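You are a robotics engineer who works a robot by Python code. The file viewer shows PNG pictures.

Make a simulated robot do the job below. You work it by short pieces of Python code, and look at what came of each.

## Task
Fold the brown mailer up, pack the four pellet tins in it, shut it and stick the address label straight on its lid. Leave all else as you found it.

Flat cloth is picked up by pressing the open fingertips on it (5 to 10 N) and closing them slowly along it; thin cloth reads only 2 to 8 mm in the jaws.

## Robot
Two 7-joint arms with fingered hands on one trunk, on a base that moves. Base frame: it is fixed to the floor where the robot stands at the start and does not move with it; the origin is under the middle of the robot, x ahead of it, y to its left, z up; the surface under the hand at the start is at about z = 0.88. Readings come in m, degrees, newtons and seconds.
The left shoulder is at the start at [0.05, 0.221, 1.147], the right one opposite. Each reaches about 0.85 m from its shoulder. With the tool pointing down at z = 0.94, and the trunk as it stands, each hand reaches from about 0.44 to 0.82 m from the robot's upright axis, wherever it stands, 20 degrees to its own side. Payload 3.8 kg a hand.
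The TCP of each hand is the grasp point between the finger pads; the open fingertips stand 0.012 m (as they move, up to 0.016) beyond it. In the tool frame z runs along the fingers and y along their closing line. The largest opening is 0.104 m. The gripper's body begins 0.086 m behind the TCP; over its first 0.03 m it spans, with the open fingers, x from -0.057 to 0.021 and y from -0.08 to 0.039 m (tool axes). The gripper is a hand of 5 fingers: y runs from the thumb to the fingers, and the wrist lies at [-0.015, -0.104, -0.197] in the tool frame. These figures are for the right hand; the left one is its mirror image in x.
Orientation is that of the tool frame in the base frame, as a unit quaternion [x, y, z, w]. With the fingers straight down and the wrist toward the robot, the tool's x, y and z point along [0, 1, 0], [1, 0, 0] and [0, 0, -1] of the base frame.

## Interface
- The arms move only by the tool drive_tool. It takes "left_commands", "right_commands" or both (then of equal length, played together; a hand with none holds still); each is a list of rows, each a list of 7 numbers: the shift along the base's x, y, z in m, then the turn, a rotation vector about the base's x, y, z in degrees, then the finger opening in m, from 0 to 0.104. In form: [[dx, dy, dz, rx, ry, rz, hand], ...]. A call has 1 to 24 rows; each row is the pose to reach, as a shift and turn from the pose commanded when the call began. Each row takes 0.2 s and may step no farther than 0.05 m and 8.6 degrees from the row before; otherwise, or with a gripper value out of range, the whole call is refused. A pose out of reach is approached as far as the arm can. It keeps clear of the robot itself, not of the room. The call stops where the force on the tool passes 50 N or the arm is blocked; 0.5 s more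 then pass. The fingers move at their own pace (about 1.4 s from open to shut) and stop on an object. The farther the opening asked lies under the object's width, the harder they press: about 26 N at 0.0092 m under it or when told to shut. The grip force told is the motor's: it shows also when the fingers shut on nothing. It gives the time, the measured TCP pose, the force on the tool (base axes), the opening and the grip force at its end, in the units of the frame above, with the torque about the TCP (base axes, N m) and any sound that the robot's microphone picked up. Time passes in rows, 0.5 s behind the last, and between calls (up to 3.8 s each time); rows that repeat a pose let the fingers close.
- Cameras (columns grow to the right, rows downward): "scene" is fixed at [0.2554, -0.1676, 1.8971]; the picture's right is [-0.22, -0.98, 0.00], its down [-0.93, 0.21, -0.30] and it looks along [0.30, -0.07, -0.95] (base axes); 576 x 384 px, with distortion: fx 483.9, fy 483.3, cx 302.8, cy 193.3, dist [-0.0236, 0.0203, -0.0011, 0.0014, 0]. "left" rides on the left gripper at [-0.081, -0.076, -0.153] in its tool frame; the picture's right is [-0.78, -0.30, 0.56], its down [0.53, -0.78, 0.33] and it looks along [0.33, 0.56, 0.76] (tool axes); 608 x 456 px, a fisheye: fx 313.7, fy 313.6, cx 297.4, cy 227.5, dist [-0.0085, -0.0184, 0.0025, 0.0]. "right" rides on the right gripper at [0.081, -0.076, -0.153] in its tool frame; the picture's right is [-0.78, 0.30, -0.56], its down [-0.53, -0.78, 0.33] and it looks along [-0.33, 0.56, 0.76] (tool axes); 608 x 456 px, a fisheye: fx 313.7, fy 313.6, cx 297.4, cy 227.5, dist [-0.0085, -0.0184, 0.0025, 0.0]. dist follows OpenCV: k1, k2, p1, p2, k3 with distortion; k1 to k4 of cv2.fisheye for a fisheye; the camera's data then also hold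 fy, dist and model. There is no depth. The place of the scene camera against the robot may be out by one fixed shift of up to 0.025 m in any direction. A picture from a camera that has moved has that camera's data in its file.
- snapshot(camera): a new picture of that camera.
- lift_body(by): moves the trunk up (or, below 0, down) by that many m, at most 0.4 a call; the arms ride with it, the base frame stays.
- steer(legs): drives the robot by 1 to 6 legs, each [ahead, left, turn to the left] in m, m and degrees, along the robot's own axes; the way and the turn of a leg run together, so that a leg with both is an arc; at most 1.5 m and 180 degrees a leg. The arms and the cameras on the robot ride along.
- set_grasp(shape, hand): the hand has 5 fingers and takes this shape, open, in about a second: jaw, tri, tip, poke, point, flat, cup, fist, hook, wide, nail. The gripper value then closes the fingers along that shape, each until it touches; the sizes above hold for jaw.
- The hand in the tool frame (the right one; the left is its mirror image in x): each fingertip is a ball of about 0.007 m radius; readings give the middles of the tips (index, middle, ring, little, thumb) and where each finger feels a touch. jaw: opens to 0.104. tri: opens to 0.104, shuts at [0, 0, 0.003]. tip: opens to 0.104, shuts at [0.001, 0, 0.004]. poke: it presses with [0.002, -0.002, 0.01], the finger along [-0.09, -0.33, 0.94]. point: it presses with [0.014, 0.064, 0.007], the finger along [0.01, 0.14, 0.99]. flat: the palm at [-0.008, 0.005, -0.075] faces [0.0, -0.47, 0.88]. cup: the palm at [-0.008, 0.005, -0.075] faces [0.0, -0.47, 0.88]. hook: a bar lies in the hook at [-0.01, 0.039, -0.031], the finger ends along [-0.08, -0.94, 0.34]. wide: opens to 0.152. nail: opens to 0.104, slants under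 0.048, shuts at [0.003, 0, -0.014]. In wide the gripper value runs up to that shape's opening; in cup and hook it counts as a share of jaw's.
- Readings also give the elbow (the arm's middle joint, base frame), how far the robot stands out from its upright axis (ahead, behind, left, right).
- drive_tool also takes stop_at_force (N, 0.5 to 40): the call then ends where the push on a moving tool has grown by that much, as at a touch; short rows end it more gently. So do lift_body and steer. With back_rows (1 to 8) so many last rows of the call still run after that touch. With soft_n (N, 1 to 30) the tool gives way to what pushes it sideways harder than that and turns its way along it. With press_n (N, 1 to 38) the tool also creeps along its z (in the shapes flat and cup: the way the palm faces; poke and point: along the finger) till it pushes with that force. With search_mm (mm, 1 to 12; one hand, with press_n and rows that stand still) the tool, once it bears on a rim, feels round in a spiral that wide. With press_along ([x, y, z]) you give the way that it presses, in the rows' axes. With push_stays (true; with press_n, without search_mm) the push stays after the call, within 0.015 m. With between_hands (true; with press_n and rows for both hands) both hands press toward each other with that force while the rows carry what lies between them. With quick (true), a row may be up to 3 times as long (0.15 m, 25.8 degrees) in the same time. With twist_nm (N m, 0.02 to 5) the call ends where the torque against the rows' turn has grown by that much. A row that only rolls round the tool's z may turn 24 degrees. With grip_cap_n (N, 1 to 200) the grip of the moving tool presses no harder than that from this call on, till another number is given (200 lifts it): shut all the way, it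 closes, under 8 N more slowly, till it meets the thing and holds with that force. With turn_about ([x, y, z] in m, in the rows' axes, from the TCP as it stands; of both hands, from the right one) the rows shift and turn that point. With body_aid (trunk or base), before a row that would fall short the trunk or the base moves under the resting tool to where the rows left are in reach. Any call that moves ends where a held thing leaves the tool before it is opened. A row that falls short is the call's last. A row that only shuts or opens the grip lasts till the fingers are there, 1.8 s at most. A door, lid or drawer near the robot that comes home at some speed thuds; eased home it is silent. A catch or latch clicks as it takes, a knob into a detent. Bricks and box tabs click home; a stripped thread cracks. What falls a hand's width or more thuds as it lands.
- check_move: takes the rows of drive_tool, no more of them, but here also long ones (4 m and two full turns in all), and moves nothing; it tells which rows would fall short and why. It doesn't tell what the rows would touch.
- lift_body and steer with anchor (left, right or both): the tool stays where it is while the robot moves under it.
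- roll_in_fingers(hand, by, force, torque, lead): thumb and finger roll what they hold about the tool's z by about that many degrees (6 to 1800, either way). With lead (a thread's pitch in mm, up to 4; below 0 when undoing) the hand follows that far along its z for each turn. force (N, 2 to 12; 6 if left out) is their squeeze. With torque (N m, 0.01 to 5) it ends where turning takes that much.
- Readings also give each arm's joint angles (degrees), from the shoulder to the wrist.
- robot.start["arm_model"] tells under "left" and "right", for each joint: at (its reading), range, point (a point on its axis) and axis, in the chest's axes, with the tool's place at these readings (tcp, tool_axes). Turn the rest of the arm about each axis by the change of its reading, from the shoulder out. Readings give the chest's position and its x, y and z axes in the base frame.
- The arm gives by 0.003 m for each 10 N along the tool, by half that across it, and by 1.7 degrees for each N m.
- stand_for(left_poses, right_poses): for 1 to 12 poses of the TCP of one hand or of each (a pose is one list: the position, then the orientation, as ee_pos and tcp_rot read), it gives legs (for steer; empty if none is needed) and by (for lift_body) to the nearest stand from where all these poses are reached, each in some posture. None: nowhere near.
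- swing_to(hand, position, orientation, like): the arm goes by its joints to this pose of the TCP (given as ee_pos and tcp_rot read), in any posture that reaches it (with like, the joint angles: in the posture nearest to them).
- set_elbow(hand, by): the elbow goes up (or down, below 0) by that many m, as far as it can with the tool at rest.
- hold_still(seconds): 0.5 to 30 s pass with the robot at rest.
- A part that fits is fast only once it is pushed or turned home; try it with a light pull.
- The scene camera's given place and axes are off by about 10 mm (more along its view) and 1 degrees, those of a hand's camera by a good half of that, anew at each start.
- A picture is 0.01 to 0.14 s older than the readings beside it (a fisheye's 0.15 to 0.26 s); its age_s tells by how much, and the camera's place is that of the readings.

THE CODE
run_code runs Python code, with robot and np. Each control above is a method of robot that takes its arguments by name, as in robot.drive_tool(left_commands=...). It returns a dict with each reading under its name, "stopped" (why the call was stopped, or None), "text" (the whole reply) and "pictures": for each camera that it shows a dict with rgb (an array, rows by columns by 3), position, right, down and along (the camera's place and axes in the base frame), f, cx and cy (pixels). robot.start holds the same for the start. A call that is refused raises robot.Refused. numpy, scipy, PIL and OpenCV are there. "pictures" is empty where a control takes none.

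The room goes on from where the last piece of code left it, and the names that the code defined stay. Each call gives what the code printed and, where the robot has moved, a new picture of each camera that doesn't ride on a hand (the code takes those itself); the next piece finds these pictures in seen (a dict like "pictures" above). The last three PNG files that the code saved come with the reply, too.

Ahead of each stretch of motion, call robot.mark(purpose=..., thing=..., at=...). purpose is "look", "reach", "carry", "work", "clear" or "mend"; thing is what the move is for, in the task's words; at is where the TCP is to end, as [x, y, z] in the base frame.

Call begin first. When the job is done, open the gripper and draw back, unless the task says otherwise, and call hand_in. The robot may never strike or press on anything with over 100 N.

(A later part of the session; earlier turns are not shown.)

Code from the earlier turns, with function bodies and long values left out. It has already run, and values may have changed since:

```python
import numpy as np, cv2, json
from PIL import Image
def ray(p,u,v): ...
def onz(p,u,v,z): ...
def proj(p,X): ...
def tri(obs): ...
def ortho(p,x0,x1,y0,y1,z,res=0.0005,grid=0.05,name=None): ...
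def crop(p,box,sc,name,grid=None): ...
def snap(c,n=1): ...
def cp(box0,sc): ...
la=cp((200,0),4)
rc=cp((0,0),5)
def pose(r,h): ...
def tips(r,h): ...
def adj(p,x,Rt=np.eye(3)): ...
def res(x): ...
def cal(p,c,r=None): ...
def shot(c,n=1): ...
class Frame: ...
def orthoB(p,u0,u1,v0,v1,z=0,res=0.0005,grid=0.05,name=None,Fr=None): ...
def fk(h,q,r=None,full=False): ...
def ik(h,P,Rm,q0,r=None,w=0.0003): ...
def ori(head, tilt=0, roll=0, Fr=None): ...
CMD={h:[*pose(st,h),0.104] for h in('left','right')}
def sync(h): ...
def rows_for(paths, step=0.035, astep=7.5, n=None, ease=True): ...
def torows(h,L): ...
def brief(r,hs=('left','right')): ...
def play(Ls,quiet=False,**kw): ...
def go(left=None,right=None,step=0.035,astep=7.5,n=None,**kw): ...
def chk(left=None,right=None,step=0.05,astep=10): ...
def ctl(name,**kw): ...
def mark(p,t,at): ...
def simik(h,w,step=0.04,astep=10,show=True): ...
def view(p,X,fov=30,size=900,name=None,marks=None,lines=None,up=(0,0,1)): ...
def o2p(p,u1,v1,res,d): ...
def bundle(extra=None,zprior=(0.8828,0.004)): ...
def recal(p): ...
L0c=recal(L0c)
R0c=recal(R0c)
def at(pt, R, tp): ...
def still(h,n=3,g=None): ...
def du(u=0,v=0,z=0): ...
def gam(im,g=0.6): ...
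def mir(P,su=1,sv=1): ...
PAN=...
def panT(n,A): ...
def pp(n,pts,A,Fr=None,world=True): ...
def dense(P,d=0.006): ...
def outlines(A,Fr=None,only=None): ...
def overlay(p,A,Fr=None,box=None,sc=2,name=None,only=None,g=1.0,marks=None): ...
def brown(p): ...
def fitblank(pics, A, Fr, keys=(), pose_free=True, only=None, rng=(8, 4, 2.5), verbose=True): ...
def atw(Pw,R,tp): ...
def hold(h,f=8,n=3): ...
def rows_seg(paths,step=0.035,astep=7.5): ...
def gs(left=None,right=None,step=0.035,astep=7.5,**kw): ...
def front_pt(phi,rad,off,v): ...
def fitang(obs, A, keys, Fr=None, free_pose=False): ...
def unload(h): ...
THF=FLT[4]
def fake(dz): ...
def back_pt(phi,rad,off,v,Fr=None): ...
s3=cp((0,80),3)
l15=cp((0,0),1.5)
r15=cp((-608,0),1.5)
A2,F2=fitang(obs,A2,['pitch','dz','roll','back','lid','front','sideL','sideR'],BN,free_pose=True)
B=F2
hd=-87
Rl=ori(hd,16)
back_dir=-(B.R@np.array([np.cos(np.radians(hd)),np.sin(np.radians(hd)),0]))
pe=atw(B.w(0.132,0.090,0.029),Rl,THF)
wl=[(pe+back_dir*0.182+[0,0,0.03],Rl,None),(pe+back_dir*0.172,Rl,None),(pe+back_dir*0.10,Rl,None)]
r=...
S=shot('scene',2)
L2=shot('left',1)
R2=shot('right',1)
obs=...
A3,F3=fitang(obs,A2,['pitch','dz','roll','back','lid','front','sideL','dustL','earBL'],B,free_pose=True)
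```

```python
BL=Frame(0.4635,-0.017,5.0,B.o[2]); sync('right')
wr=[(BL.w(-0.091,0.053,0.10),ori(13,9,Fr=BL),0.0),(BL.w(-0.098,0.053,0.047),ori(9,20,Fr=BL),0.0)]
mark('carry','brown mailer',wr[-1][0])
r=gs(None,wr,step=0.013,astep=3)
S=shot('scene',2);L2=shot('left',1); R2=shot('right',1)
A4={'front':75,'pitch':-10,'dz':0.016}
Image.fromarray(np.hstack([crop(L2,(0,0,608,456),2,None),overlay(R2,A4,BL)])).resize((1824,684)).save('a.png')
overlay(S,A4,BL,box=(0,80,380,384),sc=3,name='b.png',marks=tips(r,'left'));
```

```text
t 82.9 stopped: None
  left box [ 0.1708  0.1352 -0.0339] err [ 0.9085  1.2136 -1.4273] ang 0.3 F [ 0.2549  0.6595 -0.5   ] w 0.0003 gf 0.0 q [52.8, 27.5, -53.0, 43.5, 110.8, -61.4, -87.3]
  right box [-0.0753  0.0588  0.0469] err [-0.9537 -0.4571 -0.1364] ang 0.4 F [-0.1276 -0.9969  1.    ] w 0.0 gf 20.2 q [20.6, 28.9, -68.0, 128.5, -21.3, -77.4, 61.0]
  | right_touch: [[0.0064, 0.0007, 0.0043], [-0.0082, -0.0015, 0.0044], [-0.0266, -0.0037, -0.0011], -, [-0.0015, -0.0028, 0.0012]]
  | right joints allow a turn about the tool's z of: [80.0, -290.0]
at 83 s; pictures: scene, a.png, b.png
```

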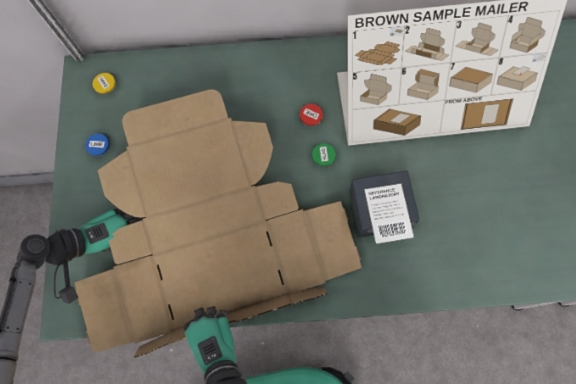

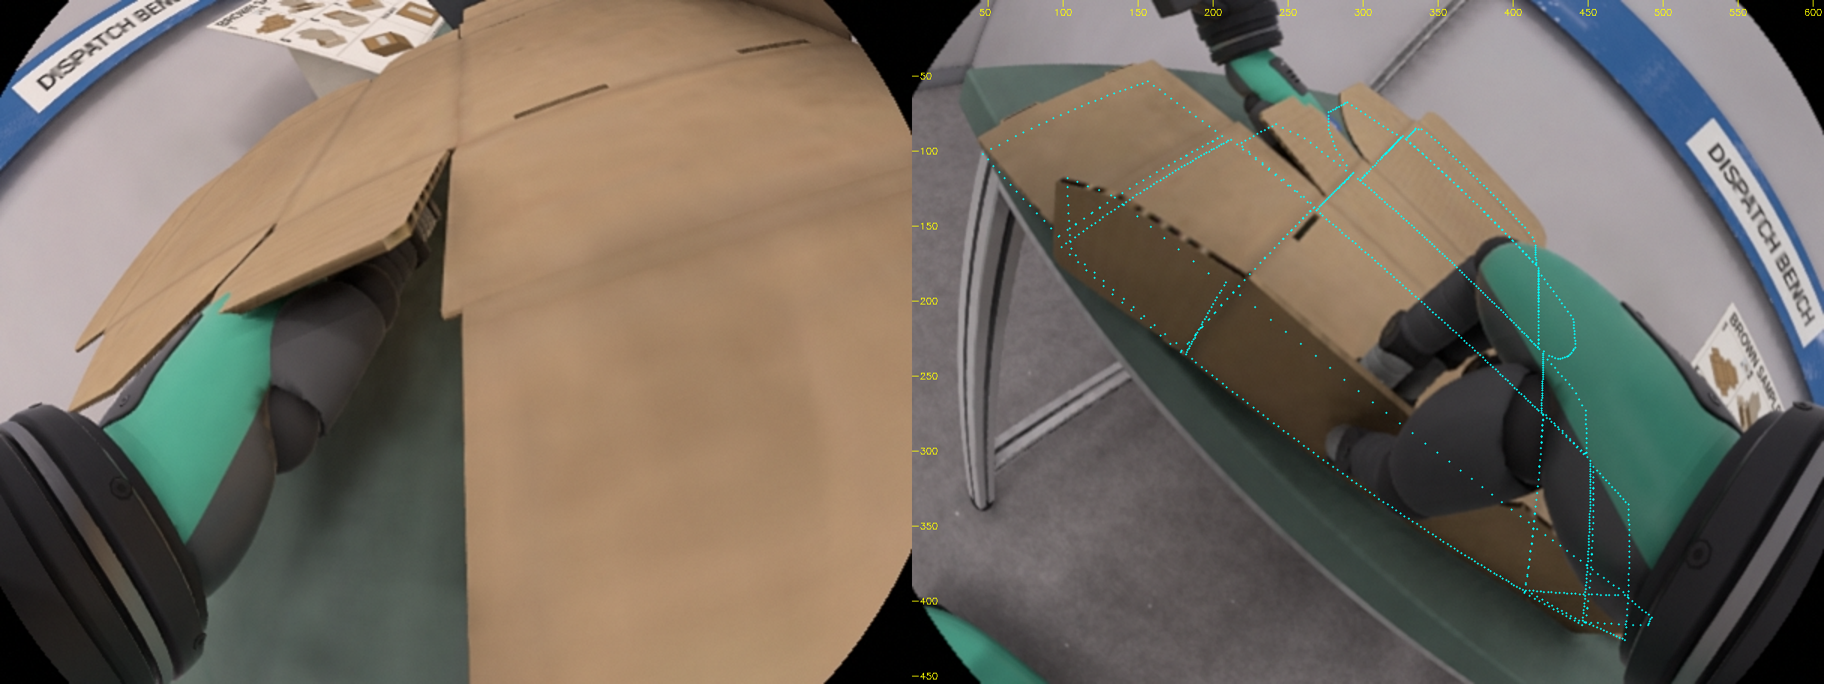

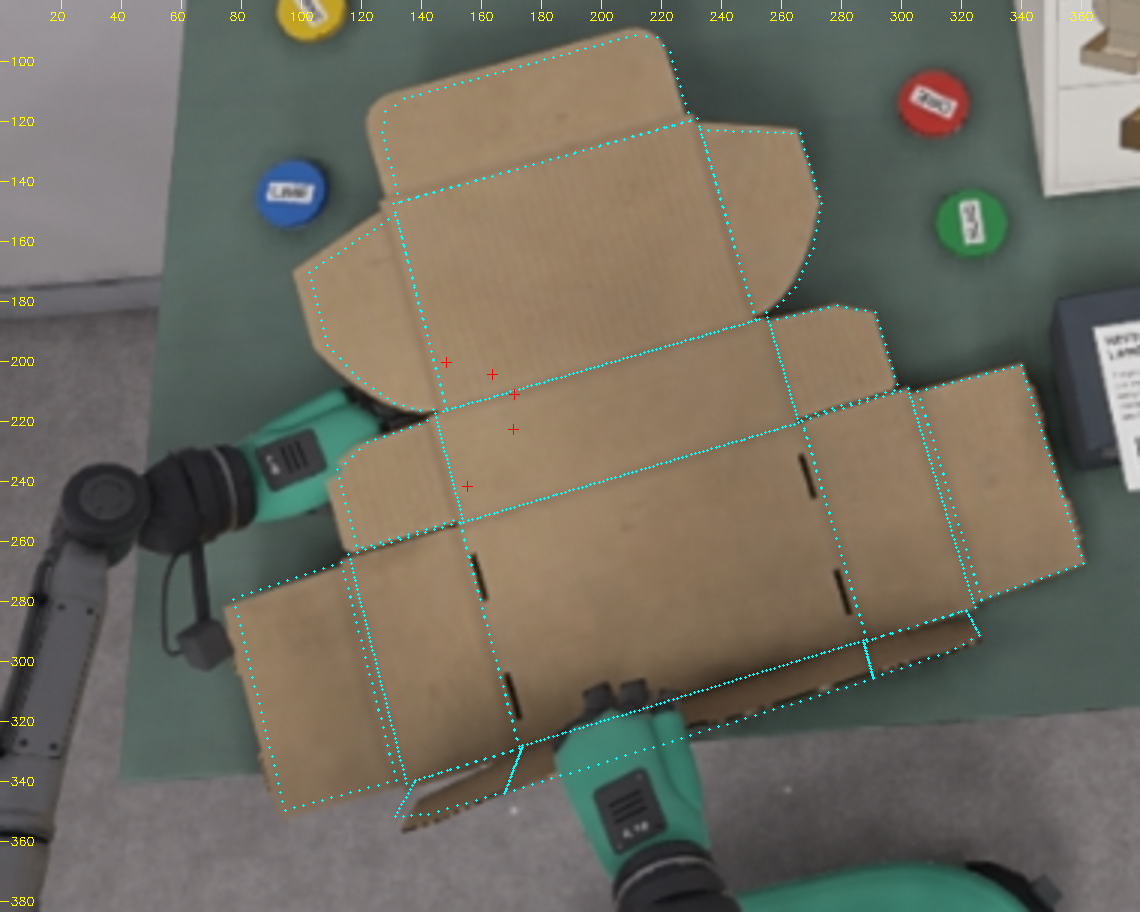

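```python
B=Frame(0.4635,-0.016,5.3,B.o[2]); sync('left')
print(B.b(tips(r,'left')))
Rl=ori(-80,16); pe=atw(B.w(0.127,0.096,0.029),Rl,THF)
c=chk([(pe,Rl,None)],None); print(ik('left',pe,Rl,r['left_joint angles']))
if 'every row is in reach' in c['text']:
    mark('reach','brown mailer',pe)
    r=gs([(pe,Rl,None)],None,step=0.01)
    sync('right')
    wr=[(B.w(-0.096,0.053,0.046),ori(8,18),0.03),(B.w(-0.082,0.053,0.040),ori(3,8),0.058),(B.w(-0.076,0.053,0.030),ori(0,2),0.058)]
    mark('reach','brown mailer',wr[-1][0])
    r=gs(None,wr,step=0.006,astep=3)
    S=shot('scene',2); R2=shot('right',1);L2=shot('left',1)
    Image.fromarray(np.hstack([overlay(L2,A4),overlay(R2,A4)])).resize((1824,684)).save('a.png')
    overlay(S,A4,box=(0,80,380,384),sc=3,name='b.png',marks=tips(r,'left'));
```

```text
[[0.1386 0.0752 0.0127]
 [0.1636 0.0684 0.0151]
 [0.1825 0.0803 0.0161]
 [0.2005 0.1096 0.0189]
 [0.1032 0.1122 0.0276]]
every row is in reach
left fingertips at the last pose, as now bent (base frame): [[0.619, 0.057, 0.895], [0.644, 0.052, 0.897], [0.662, 0.066, 0.899], [0.678, 0.097, 0.901], [0.581, 0.091, 0.91]]
(array([ 60.8681,  16.322 , -52.9544,  22.0856, 111.0202, -65.7738,
       -95.2888]), np.float64(5.7164214442213996e-05), np.float64(0.017622969997476767))
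t 84.0 stopped: None
  left box [ 0.1576  0.1452 -0.0342] err [-1.4452  0.566  -1.7273] ang 0.3 F [ 0.0647  0.697  -0.6   ] w 0.0003 gf 0.1 q [60.6, 16.4, -52.5, 22.4, 110.4, -65.7, -94.9]
  right box [-0.0983  0.052   0.0471] err [-0.4537 -0.5571  0.0636] ang 0.2 F [-0.2546 -0.579   0.2   ] w 0.0 gf 19.9 q [20.6, 28.9, -67.9, 128.5, -21.1, -77.4, 61.0]
  | right_touch: [[0.0061, 0.0015, 0.0045], [-0.0094, -0.0008, 0.0034], [-0.026, -0.0038, -0.0015], -, [-0.0004, -0.0033, 0.0014]]
  | left joints allow a turn about the tool's z of: [0.0, -40.0]
t 86.0 stopped: None
  left box [ 0.1578  0.1453 -0.034 ] err [-1.2452  0.766  -1.5273] ang 0.5 F [ 1.005   0.0072 -1.    ] w 0.0003 gf 0.1 q [60.6, 16.5, -52.6, 22.7, 110.3, -65.7, -94.7]
  right box [-0.0748  0.0526  0.0289] err [ 1.2707 -0.2532 -1.1364] ang 0.2 F [-0.6693  0.3634 -0.4   ] w 0.0585 gf 0.0 q [24.8, 16.8, -58.9, 117.4, -4.0, -92.0, 55.7]
  | right_touch: [[0.0106, 0.0392, 0.0115], -, -, -, [0.0019, -0.0327, -0.051]]
  | right joints allow a turn about the tool's z of: [50.0, -240.0]
at 86 s; pictures: scene, a.png, b.png
```

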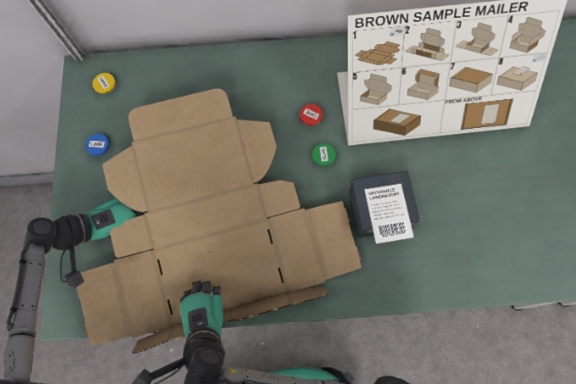

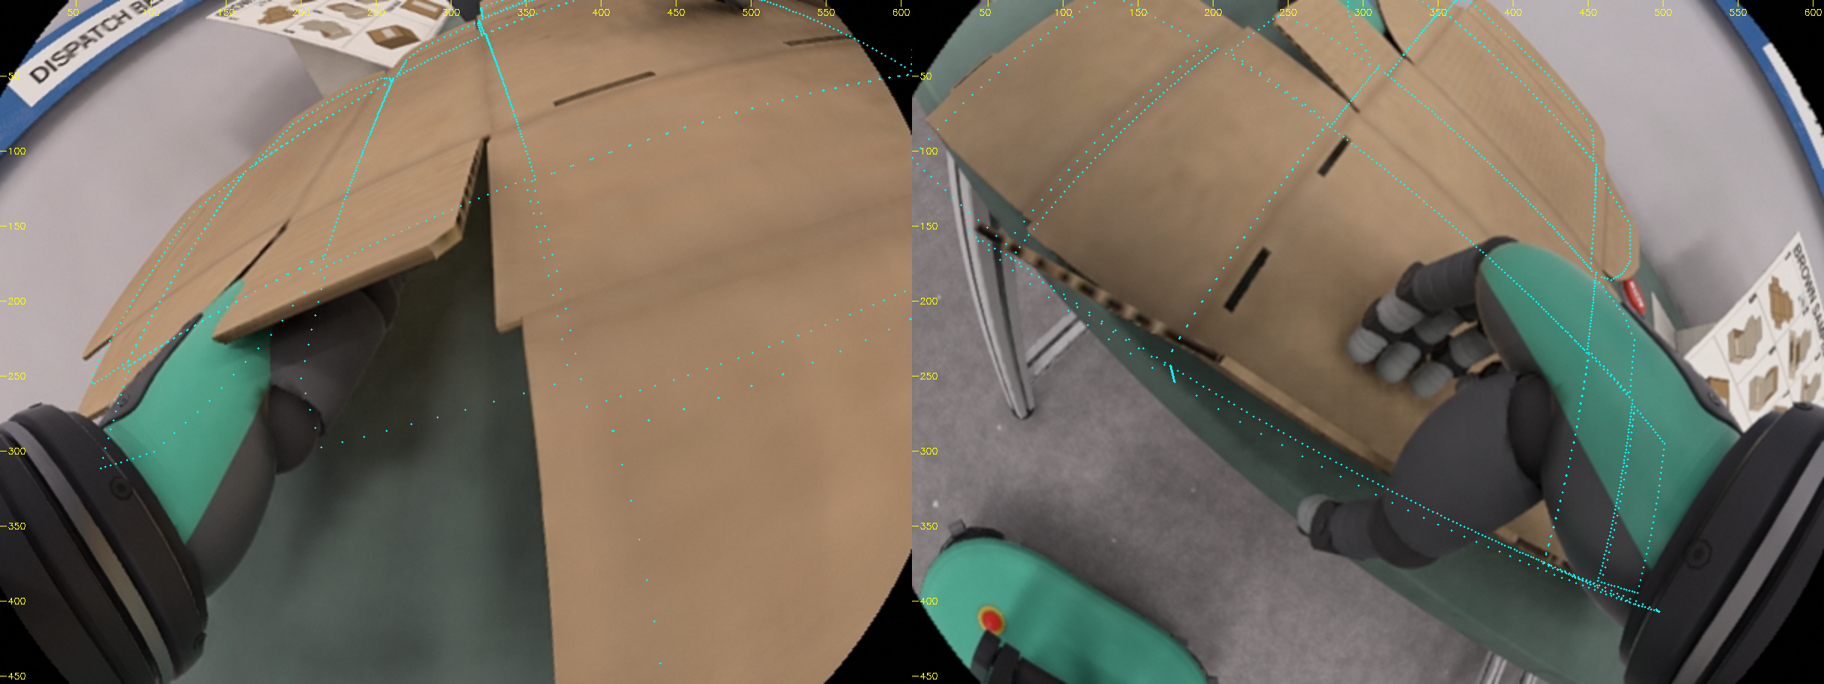

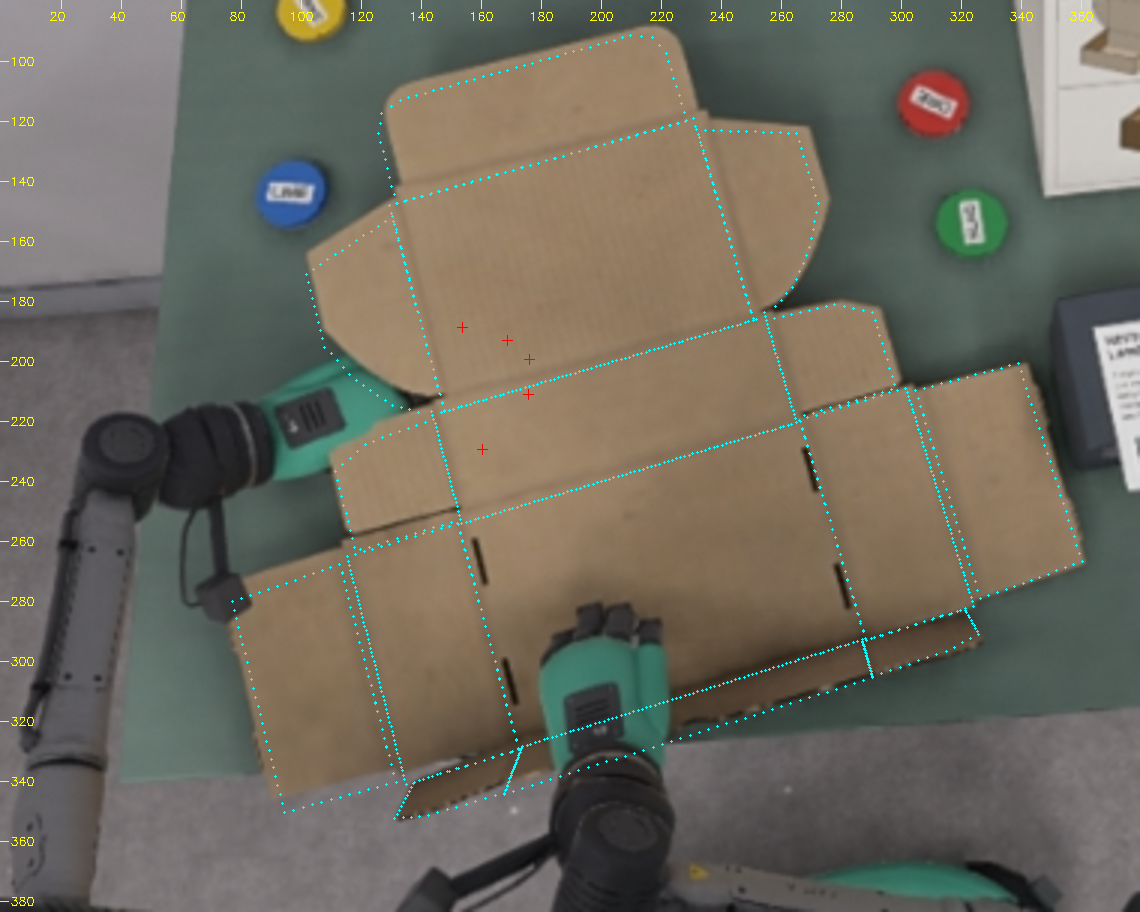

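```python
sync('right')
wr=[(B.w(-0.075,0.053,0.0135),ori(0,1),0.070)]
mark('work','brown mailer',wr[-1][0])
r=gs(None,wr,step=0.004)
r=hold('right',24,4)
S=shot('scene',2); R2=shot('right',1);L2=shot('left',1)
A5={'front':74,'back':35}
_,F5=fitblank([S],A5,Frame(B.o[0]+0.004,B.o[1],B.yaw-1,B.o[2]),only=['inR','sideR','inL','sideL'],rng=(8,5,3))
Image.fromarray(np.hstack([overlay(L2,A5,F5),overlay(R2,A5,F5)])).resize((1824,684)).save('a.png')
overlay(S,A5,F5,box=(0,80,380,384),sc=3,name='b.png',marks=tips(r,'left'));
print(F5.b(tips(r,'left')),F5.b(tips(r,'right')))
```

```text
t 87.3 stopped: None
  left box [ 0.1573  0.1449 -0.0325] err [-1.7452  0.266  -0.0273] ang 0.5 F [ 1.2318  0.2874 -2.5   ] w 0.0003 gf 0.1 q [60.7, 16.3, -52.6, 22.3, 110.3, -65.7, -94.7]
  right box [-0.0758  0.054   0.0205] err [-0.925   0.9544  6.9636] ang 1.2 F [-4.8349 -0.1541 11.1   ] w 0.0692 gf 0.1 q [24.0, 17.0, -59.3, 116.4, -4.7, -90.1, 56.2]
  | right_touch: [[0.0098, 0.0456, 0.0111], [-0.0095, 0.0411, 0.0116], -, -, -]
  | right joints allow a turn about the tool's z of: [50.0, -240.0]
t 88.5 stopped: None
  left box [ 0.1567  0.1443 -0.0343] err [-2.2452 -0.334  -1.8273] ang 0.5 F [ 0.6641  1.7461 -4.3   ] w 0.0003 gf 0.1 q [60.6, 16.3, -52.6, 22.2, 110.3, -65.7, -94.8]
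  right box [-0.0756  0.0552  0.0168] err [-0.825   2.1544  3.2636] ang 2.5 F [-4.8646 -1.5573 21.2   ] w 0.0695 gf 0.0 q [23.5, 17.3, -59.8, 116.1, -6.3, -88.6, 57.0]
  | left_mean force: [1.19, 0.8, -4.01]
  | left_touch: [-, [0.0098, 0.0413, -0.0838], -, -, [-0.0383, 0.0413, -0.065]]
  | right_mean force: [-5.56, -1.65, 18.3]
  | right_still pressing with: 24
  | right_touch: [[0.0085, 0.0451, 0.0112], [-0.0102, 0.0417, 0.0118], -, -, -]
  | right joints allow a turn about the tool's z of: [50.0, -240.0]
fit [ 0.4765 -0.0245  0.8812] 2.96 {} n 63 med 0.31
[[0.145  0.0739 0.0116]
 [0.1686 0.068  0.012 ]
 [0.1888 0.0805 0.0147]
 [0.2058 0.1114 0.0181]
 [0.1086 0.1096 0.027 ]] [[-0.0483  0.0694  0.0158]
 [-0.048   0.0517  0.015 ]
 [-0.0473  0.0362  0.019 ]
 [-0.0486  0.0209  0.0307]
 [-0.1333  0.06    0.0115]]
at 89 s; pictures: scene, a.png, b.png
```

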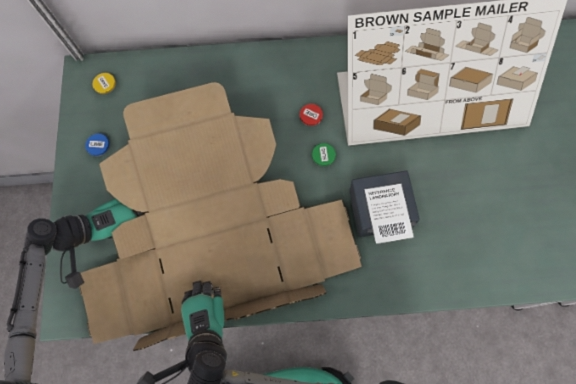

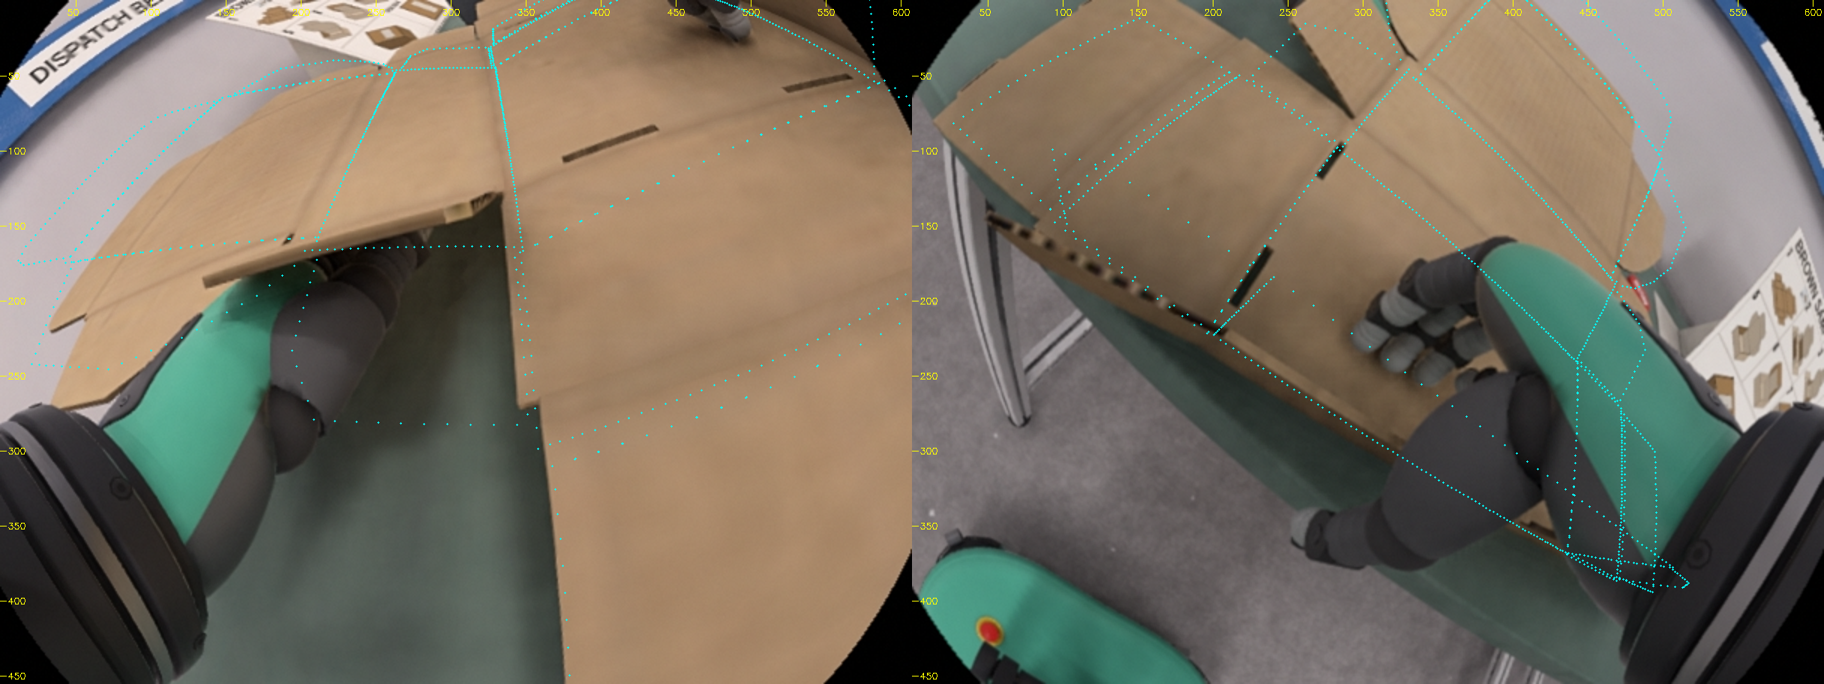

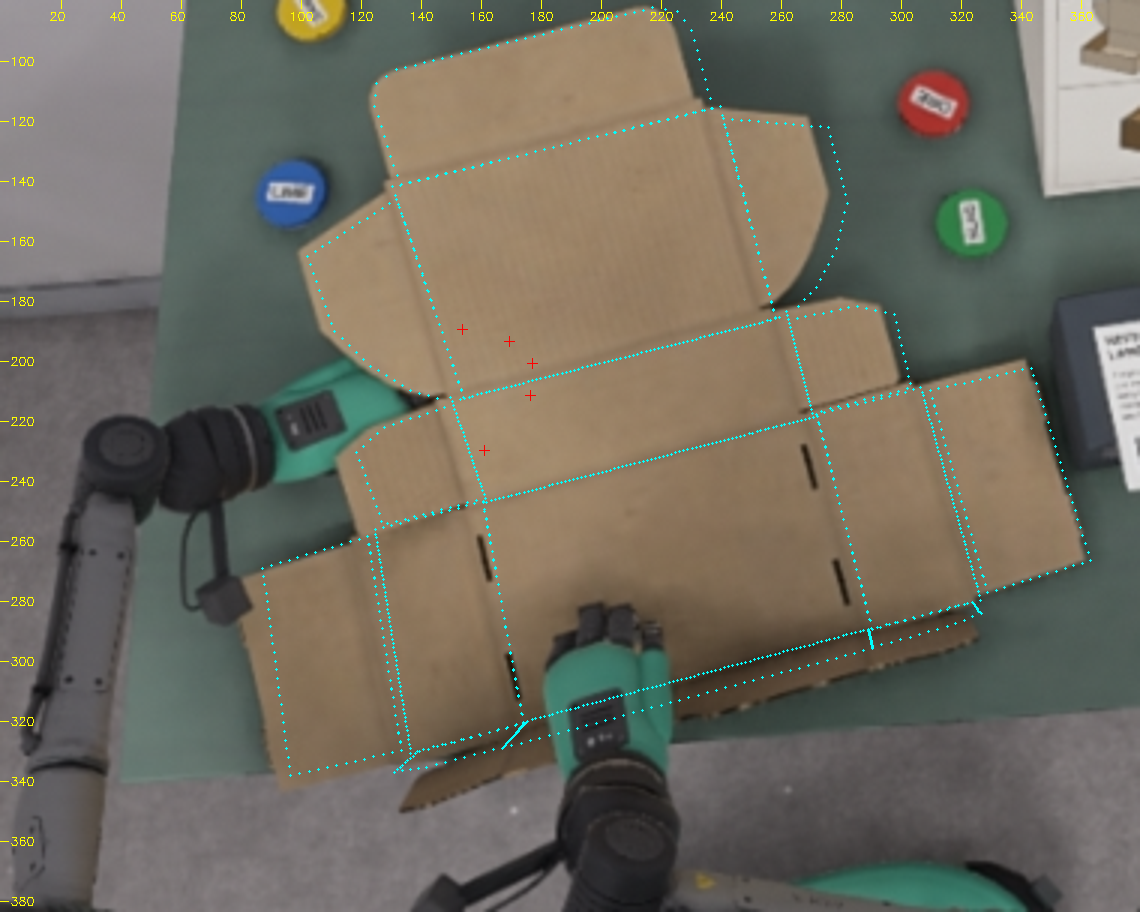

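```python
obs=[(S,'dustR',(.281,-.181),s3(808,117)),(S,'earBR',(.1392,-.1953),s3(881,306)),
(S,'inL',(-.0734,.2841),s3(281,789)),(S,'inR',(.0734,-.2841),s3(1025,360)),(S,'inR',(-.0734,-.2841),s3(1084,564)),
(S,'base',(.0418,.1168),s3(484,558)),(S,'base',(-.0418,.1168),s3(513,677)),(S,'base',(.0418,-.1168),s3(810,466)),(S,'base',(-.0418,-.1168),s3(842,582)),(S,'lid',(.3123,.1125),s3(384,183)),(S,'lid',(.1592,.113),s3(445,397)),(S,'lid',(.1592,-.113),s3(760,308)),
(R2,'inL',(-.0734,.2841),r15(935,123)),(R2,'base',(.0418,.1168),r15(1331,161)),(R2,'base',(-.0418,.1168),r15(1252,277)),(R2,'base',(.081,.1212),r15(1353,118)),(R2,'lid',(.1592,.113),r15(1416,60)),(R2,'front',(-.157,.121),r15(1222,331)),
(L2,'base',(.081,.1212),l15(501,194)),(L2,'base',(.0418,.1168),l15(610,143)),(L2,'base',(-.0418,.1168),l15(817,83)),(L2,'lid',(.1592,.113),l15(294,235))]
A5,F5=fitang(obs,{'front':74,'pitch':-9,'dz':0.012,'back':15},['pitch','dz','roll','back','lid','front','sideR'],F5,free_pose=True)
print(A5['dz'],pp('base',PAN['base'][3],A5,F5,False)); print(F5.b(tips(r,'left')),F5.b(tips(r,'right')))
```

```text
{'pitch': np.float64(-8.7), 'dz': np.float64(0.0), 'roll': np.float64(0.2), 'back': np.float64(12.0), 'lid': np.float64(2.0), 'front': np.float64(73.1), 'sideR': np.float64(1.2)} [ 0.47   -0.0193  0.8812] 3.95 res [ 0.7  0.3  0.4  0.5  0.9  1.4  0.3  0.9  0.6 -0.7  0.9  0.6  0.7  0.4
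  0.5  1.   0.5  0.8  0.1 -0.4  0.8 -0.3  0.8  0.9 -1.4  1.5  0.1 -0.8
  0.2 -1.7 -0.5  0.6 -0.   1.3  0.4  0.3 -1.6  0.3 -0.2  0.9  1.3 -0.5
 -1.5  0.3]
0.014554498429908467 [[-0.078  -0.1235  0.0021]
 [ 0.0782 -0.1235  0.026 ]
 [ 0.078   0.1235  0.027 ]
 [-0.0782  0.1235  0.0031]]
[[0.1525 0.0658 0.0116]
 [0.1759 0.0594 0.012 ]
 [0.1963 0.0716 0.0147]
 [0.2138 0.1022 0.0181]
 [0.1166 0.102  0.027 ]] [[-0.0409  0.0646  0.0158]
 [-0.0409  0.0469  0.015 ]
 [-0.0405  0.0314  0.019 ]
 [-0.042   0.0161  0.0307]
 [-0.126   0.0566  0.0115]]
at 89 s; pictures: none, as the robot has not moved
```

```python
B=Frame(F5.o[0]+0.001,F5.o[1],F5.yaw,F5.o[2])
mark('work','brown mailer',CMD['right'][0])
r=hold('right',33,5)
print(B.b(tips(r,'right')))
sync('left')
wl=[]
for ph,rad,v,hd in((55,0.060,0.098,-80),(68,0.066,0.094,-82),(80,0.066,0.090,-85),(92,0.066,0.088,-88)):
    R=ori(hd,16); wl.append((atw(back_pt(ph,rad,0.009,v),R,THF),R,None))
c=chk(wl,None)
if 'every row is in reach' in c['text']:
    mark('work','brown mailer',wl[-1][0])
    r=gs(wl+[wl[-1]]*2,None,step=0.008)
    S=shot('scene',2); R2=shot('right',1);L2=shot('left',1)
    A5={'front':74,'back':92}
    _,F5=fitblank([S],A5,B,only=['inR','sideR','inL','sideL'],rng=(8,5,3))
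    Image.fromarray(np.hstack([overlay(L2,A5,F5),overlay(R2,A5,F5)])).resize((1824,684)).save('a.png')
    overlay(S,A5,F5,box=(0,80,380,384),sc=3,name='b.png',marks=tips(r,'left'));
    print(F5.b(tips(r,'left')),F5.b(tips(r,'right')))
```

```text
t 90.0 stopped: None
  left box [ 0.1456  0.152  -0.0347] err [-2.6452 -0.134  -2.2273] ang 0.4 F [ 2.618   1.6236 -5.9   ] w 0.0003 gf 0.0 q [60.5, 16.3, -52.6, 22.2, 110.3, -65.6, -95.0]
  right box [-0.0838  0.0557  0.017 ] err [ 0.5 -1.5  0.2] ang 1.2 F [-7.3241 -3.0029 32.2   ] w 0.0685 gf 0.1 q [23.0, 17.7, -60.3, 116.1, -7.8, -87.5, 57.7]
  | left_mean force: [2.08, 1.37, -6.7]
  | left_touch: [-, [0.01, 0.0418, -0.0831], -, -, [-0.0327, 0.0373, -0.0657]]
  | right_mean force: [-7.01, -3.7, 30.21]
  | right_still pressing with: 33
  | right_touch: [[0.0104, 0.0443, 0.0107], [-0.0113, 0.0412, 0.0112], -, -, -]
  | right joints allow a turn about the tool's z of: [60.0, -240.0]
[[-0.0414  0.063   0.0169]
 [-0.0412  0.0447  0.0169]
 [-0.0412  0.0298  0.02  ]
 [-0.0431  0.0144  0.0316]
 [-0.1265  0.0553  0.0108]]
every row is in reach
left fingertips at the last pose, as now bent (base frame): [[0.586, 0.036, 0.935], [0.609, 0.024, 0.938], [0.629, 0.036, 0.939], [0.649, 0.065, 0.941], [0.55, 0.075, 0.949]]
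t 92.9 stopped: None
  left box [0.1263 0.1303 0.0089] err [ 2.2625 -1.0947  4.0988] ang 0.6 F [ 6.7667  0.7359 -3.3   ] w 0.0003 gf 0.1 q [60.8, 21.1, -55.1, 36.1, 109.9, -70.8, -89.5]
  right box [-0.0813  0.0572  0.018 ] err [2.3 1.7 1. ] ang 0.6 F [-3.0446 -1.9951 24.9   ] w 0.0692 gf 0.1 q [23.6, 17.2, -60.1, 116.0, -7.6, -88.7, 57.1]
  | left_mean force: [7.7, 1.72, -4.78]
  | left_touch: [-, -, -, -, [-0.0439, 0.0564, -0.0509]]
  | right_mean force: [-3.98, -3.11, 30.78]
  | right_still pressing with: 33
  | right_touch: [-, [-0.0095, 0.0422, 0.0115], -, -, -]
  | left joints allow a turn about the tool's z of: [0.0, -50.0]
fit [ 0.4778 -0.0121  0.8812] 2.32 {} n 62 med 0.74
[[0.111  0.0416 0.055 ]
 [0.133  0.0308 0.0566]
 [0.1541 0.0414 0.0584]
 [0.1734 0.0702 0.0581]
 [0.0833 0.0819 0.0708]] [[-0.0481  0.0577  0.0174]
 [-0.0475  0.0386  0.0162]
 [-0.0467  0.0233  0.0211]
 [-0.0481  0.0081  0.0328]
 [-0.1327  0.0464  0.012 ]]
at 93 s; pictures: scene, a.png, b.png
```

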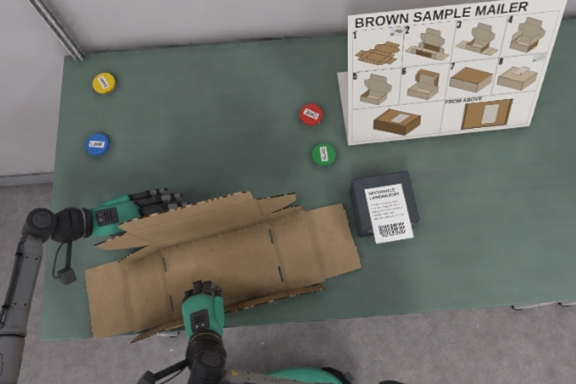

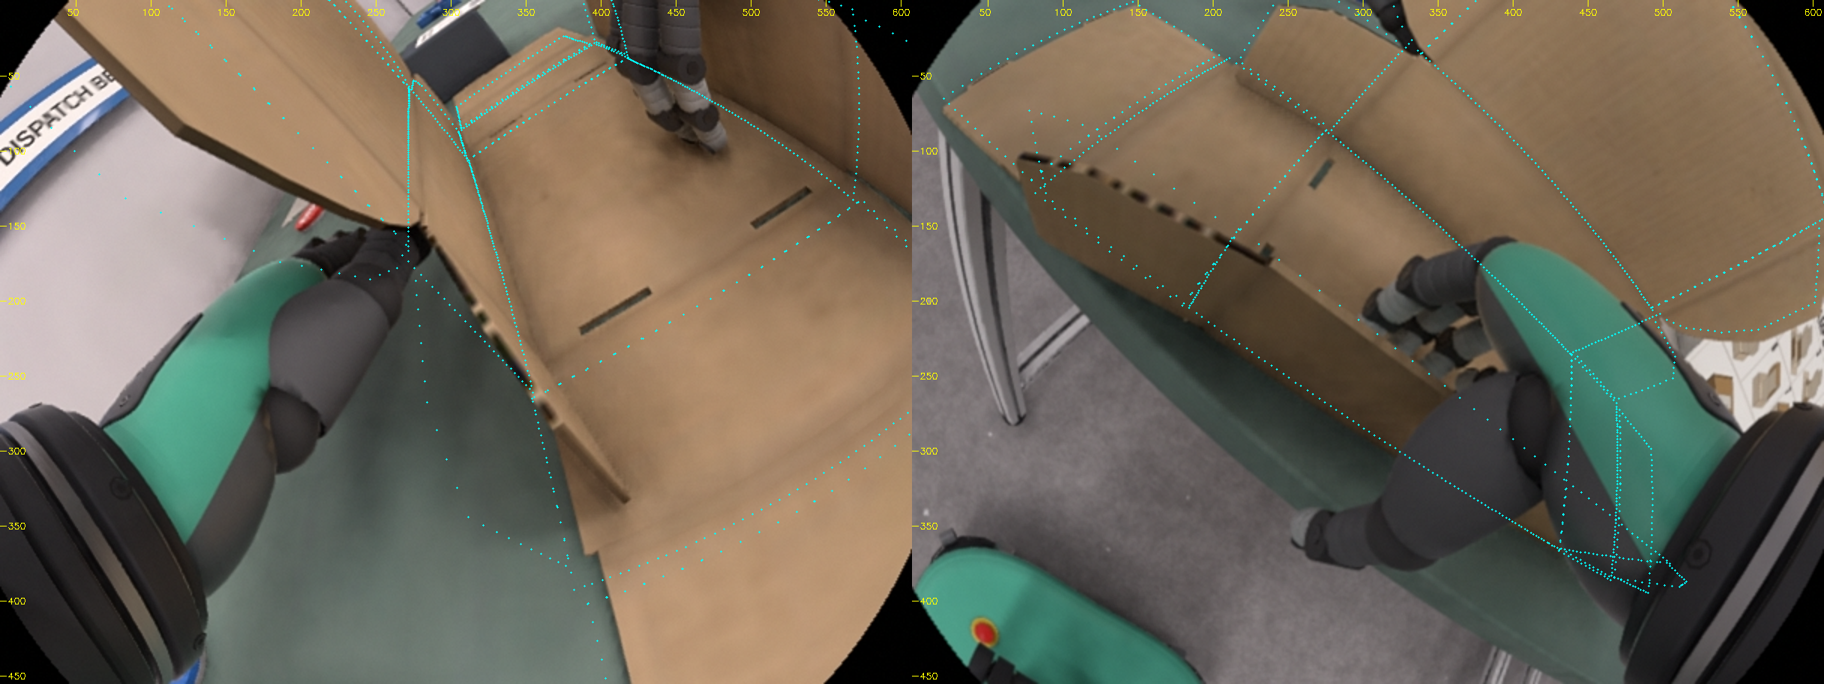

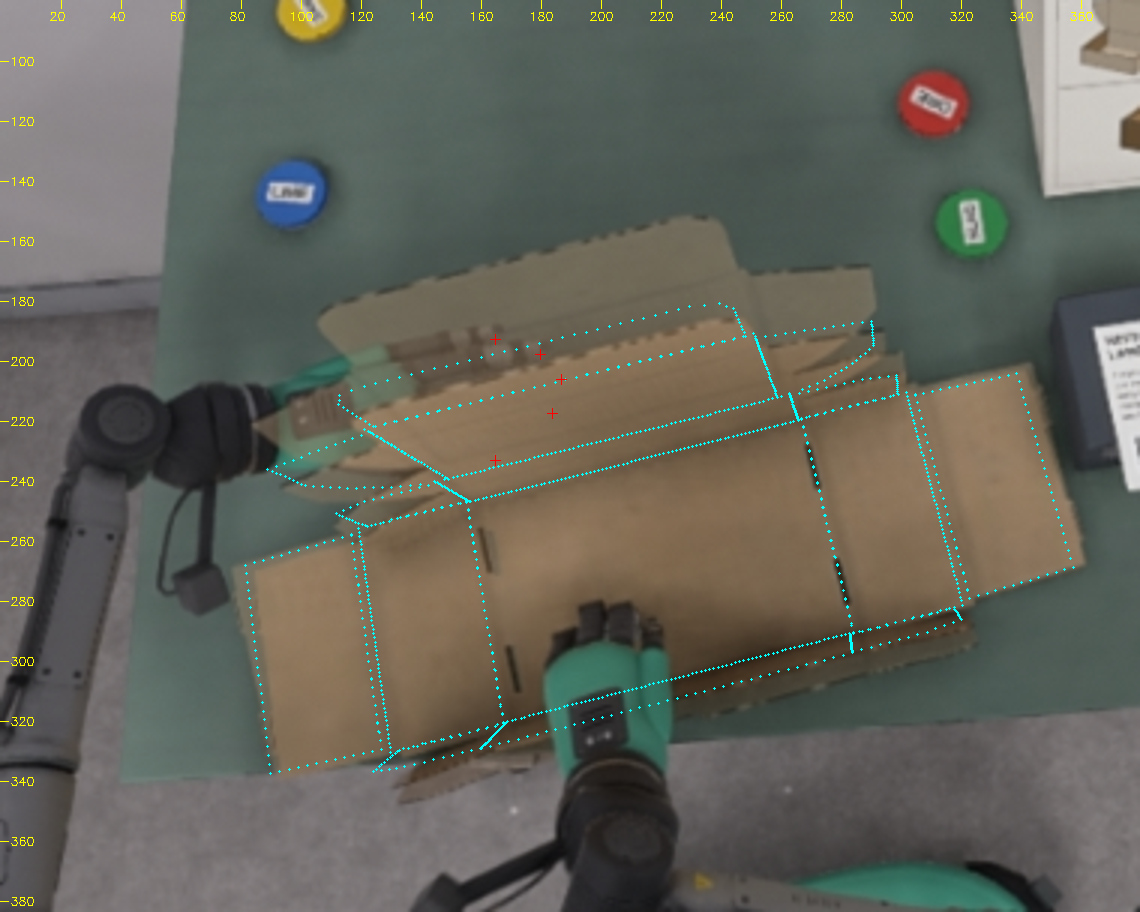

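```python
S=shot('scene',1); Sb=shot('scene',1); print(np.abs(S['rgb'].astype(int)-Sb['rgb']).mean())
R2=shot('right',1);L2=shot('left',1)
A5={'front':74,'back':92}
_,F5=fitblank([Sb],A5,B,only=['inR','sideR','inL','sideL'],rng=(8,5,3))
Image.fromarray(np.hstack([overlay(L2,A5,F5),overlay(R2,A5,F5)])).resize((1824,684)).save('a.png')
overlay(Sb,A5,F5,box=(0,80,380,384),sc=3,name='b.png',marks=tips(r,'left'));
print(robot.snapshot(camera='scene')['text'])
```

```text
0.8004768277391975
fit [ 0.4763 -0.0195  0.8812] 2.84 {} n 109 med 0.83
taken
at 93 s; pictures: a.png, b.png
```

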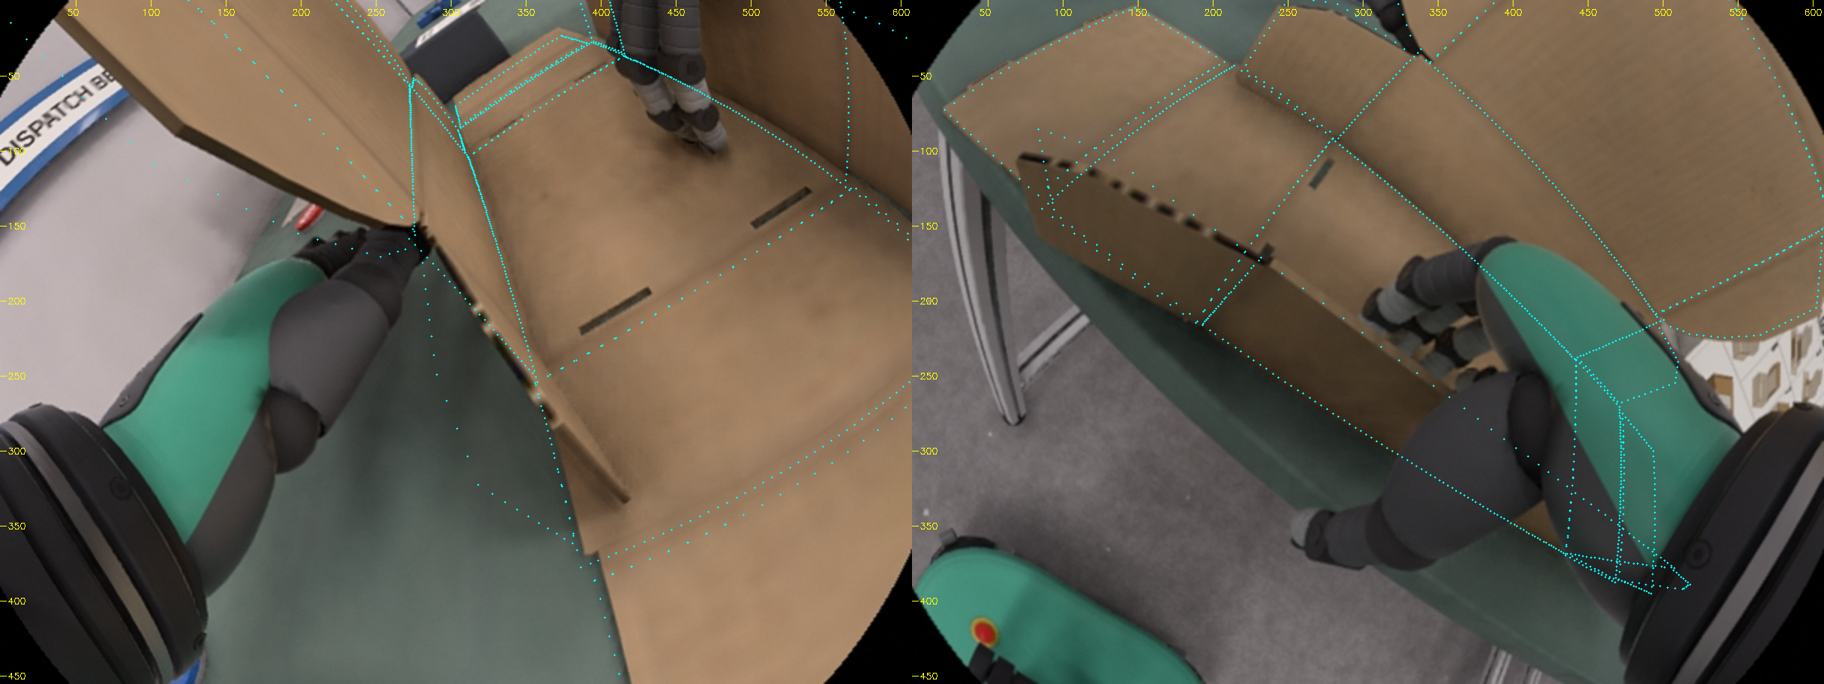

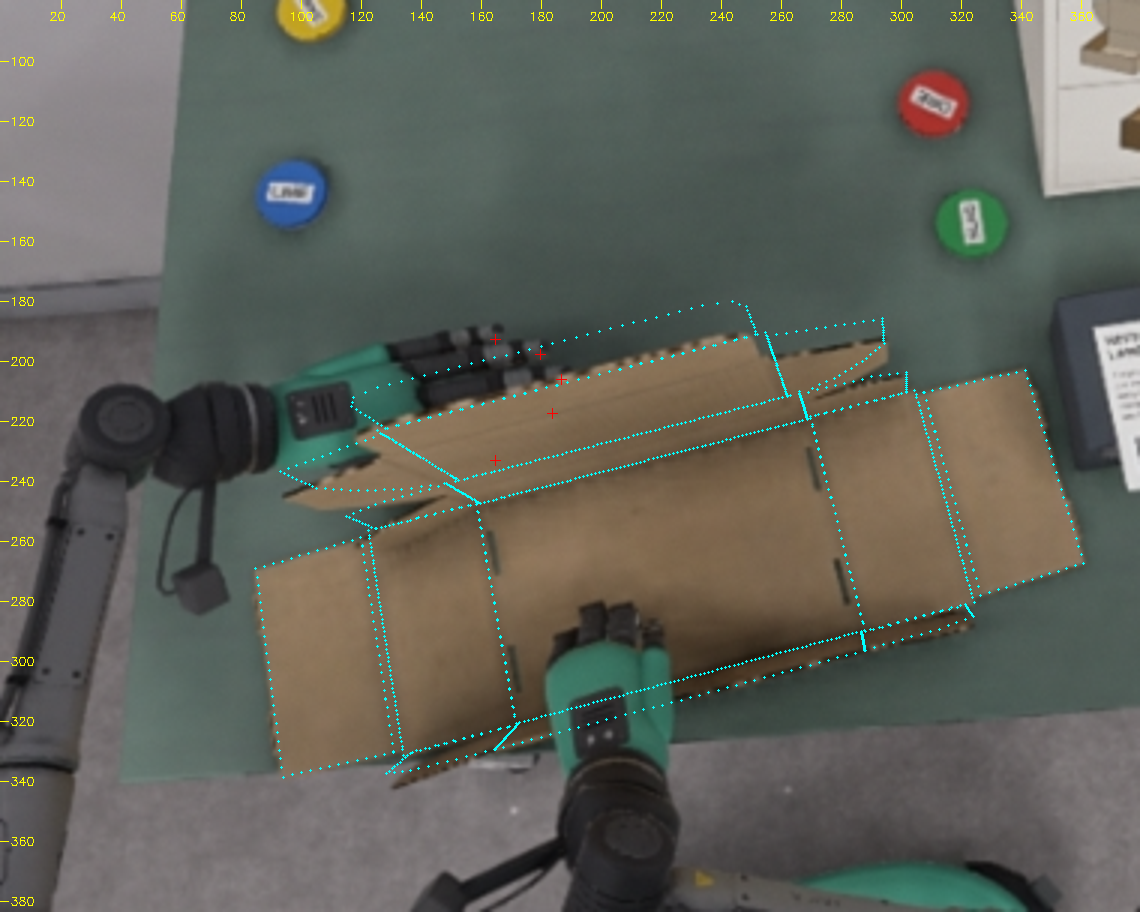

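```python
B=Frame(0.4755,-0.0205,2.9,B.o[2])
wl=[]
for ph,rad,v,hd in((104,0.066,0.086,-90),(114,0.065,0.085,-92),(124,0.064,0.085,-93),(135,0.064,0.085,-93)):
    R=ori(hd,15); wl.append((atw(back_pt(ph,rad,0.009,v),R,THF),R,None))
c=chk(wl,None)
if 'every row is in reach' in c['text']:
    mark('work','brown mailer',wl[-1][0])
    r=gs(wl+[wl[-1]]*2,None,step=0.007)
    S=shot('scene',1); R2=shot('right',1);L2=shot('left',1)
    A5={'front':74,'back':132}
    _,F5=fitblank([S],A5,B,only=['inR','sideR','inL','sideL'],rng=(5,3))
    Image.fromarray(np.hstack([overlay(L2,A5,F5),overlay(R2,A5,F5)])).resize((1824,684)).save('a.png')
    overlay(S,A5,F5,box=(0,80,380,384),sc=3,name='b.png',marks=tips(r,'left'));
    print(F5.b(tips(r,'left')),F5.b(tips(r,'right')))
```

```text
every row is in reach
left fingertips at the last pose, as now bent (base frame): [[0.542, 0.024, 0.92], [0.563, 0.012, 0.921], [0.585, 0.021, 0.924], [0.607, 0.047, 0.926], [0.508, 0.068, 0.937]]
t 95.7 stopped: None
  left box [ 0.0839  0.1243 -0.0039] err [ 1.7672 -1.6975  5.2084] ang 0.3 F [ 2.2313 -1.4147  2.2   ] w 0.0003 gf 0.1 q [56.2, 24.9, -55.5, 46.7, 108.7, -71.8, -89.1]
  right box [-0.0858  0.0569  0.0092] err [ 3.3  1.5 -7.8] ang 0.4 F [-0.1252 -0.4943 31.2   ] w 0.0684 gf 0.1 q [22.9, 17.5, -60.4, 115.0, -8.2, -86.7, 57.5]
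  | left_mean force: [1.93, -0.87, 2.51]
  | left_touch: [-, -, -, -, [-0.0496, 0.0572, -0.0389]]
  | right_mean force: [-0.02, -0.69, 29.97]
  | right_still pressing with: 33
  | right_touch: [-, [-0.0091, 0.0421, 0.012], -, -, -]
  | left joints allow a turn about the tool's z of: [20.0, -50.0]
fit [ 0.4735 -0.0194  0.8812] 3.46 {} n 122 med 0.88
[[0.0711 0.0382 0.04  ]
 [0.0914 0.024  0.0427]
 [0.1137 0.0318 0.0447]
 [0.1375 0.0568 0.0484]
 [0.042  0.0845 0.0549]] [[-0.0417  0.0636  0.0088]
 [-0.041   0.0464  0.0077]
 [-0.0405  0.0311  0.0125]
 [-0.0422  0.0158  0.0241]
 [-0.126   0.0556  0.003 ]]
at 96 s; pictures: scene, a.png, b.png
```

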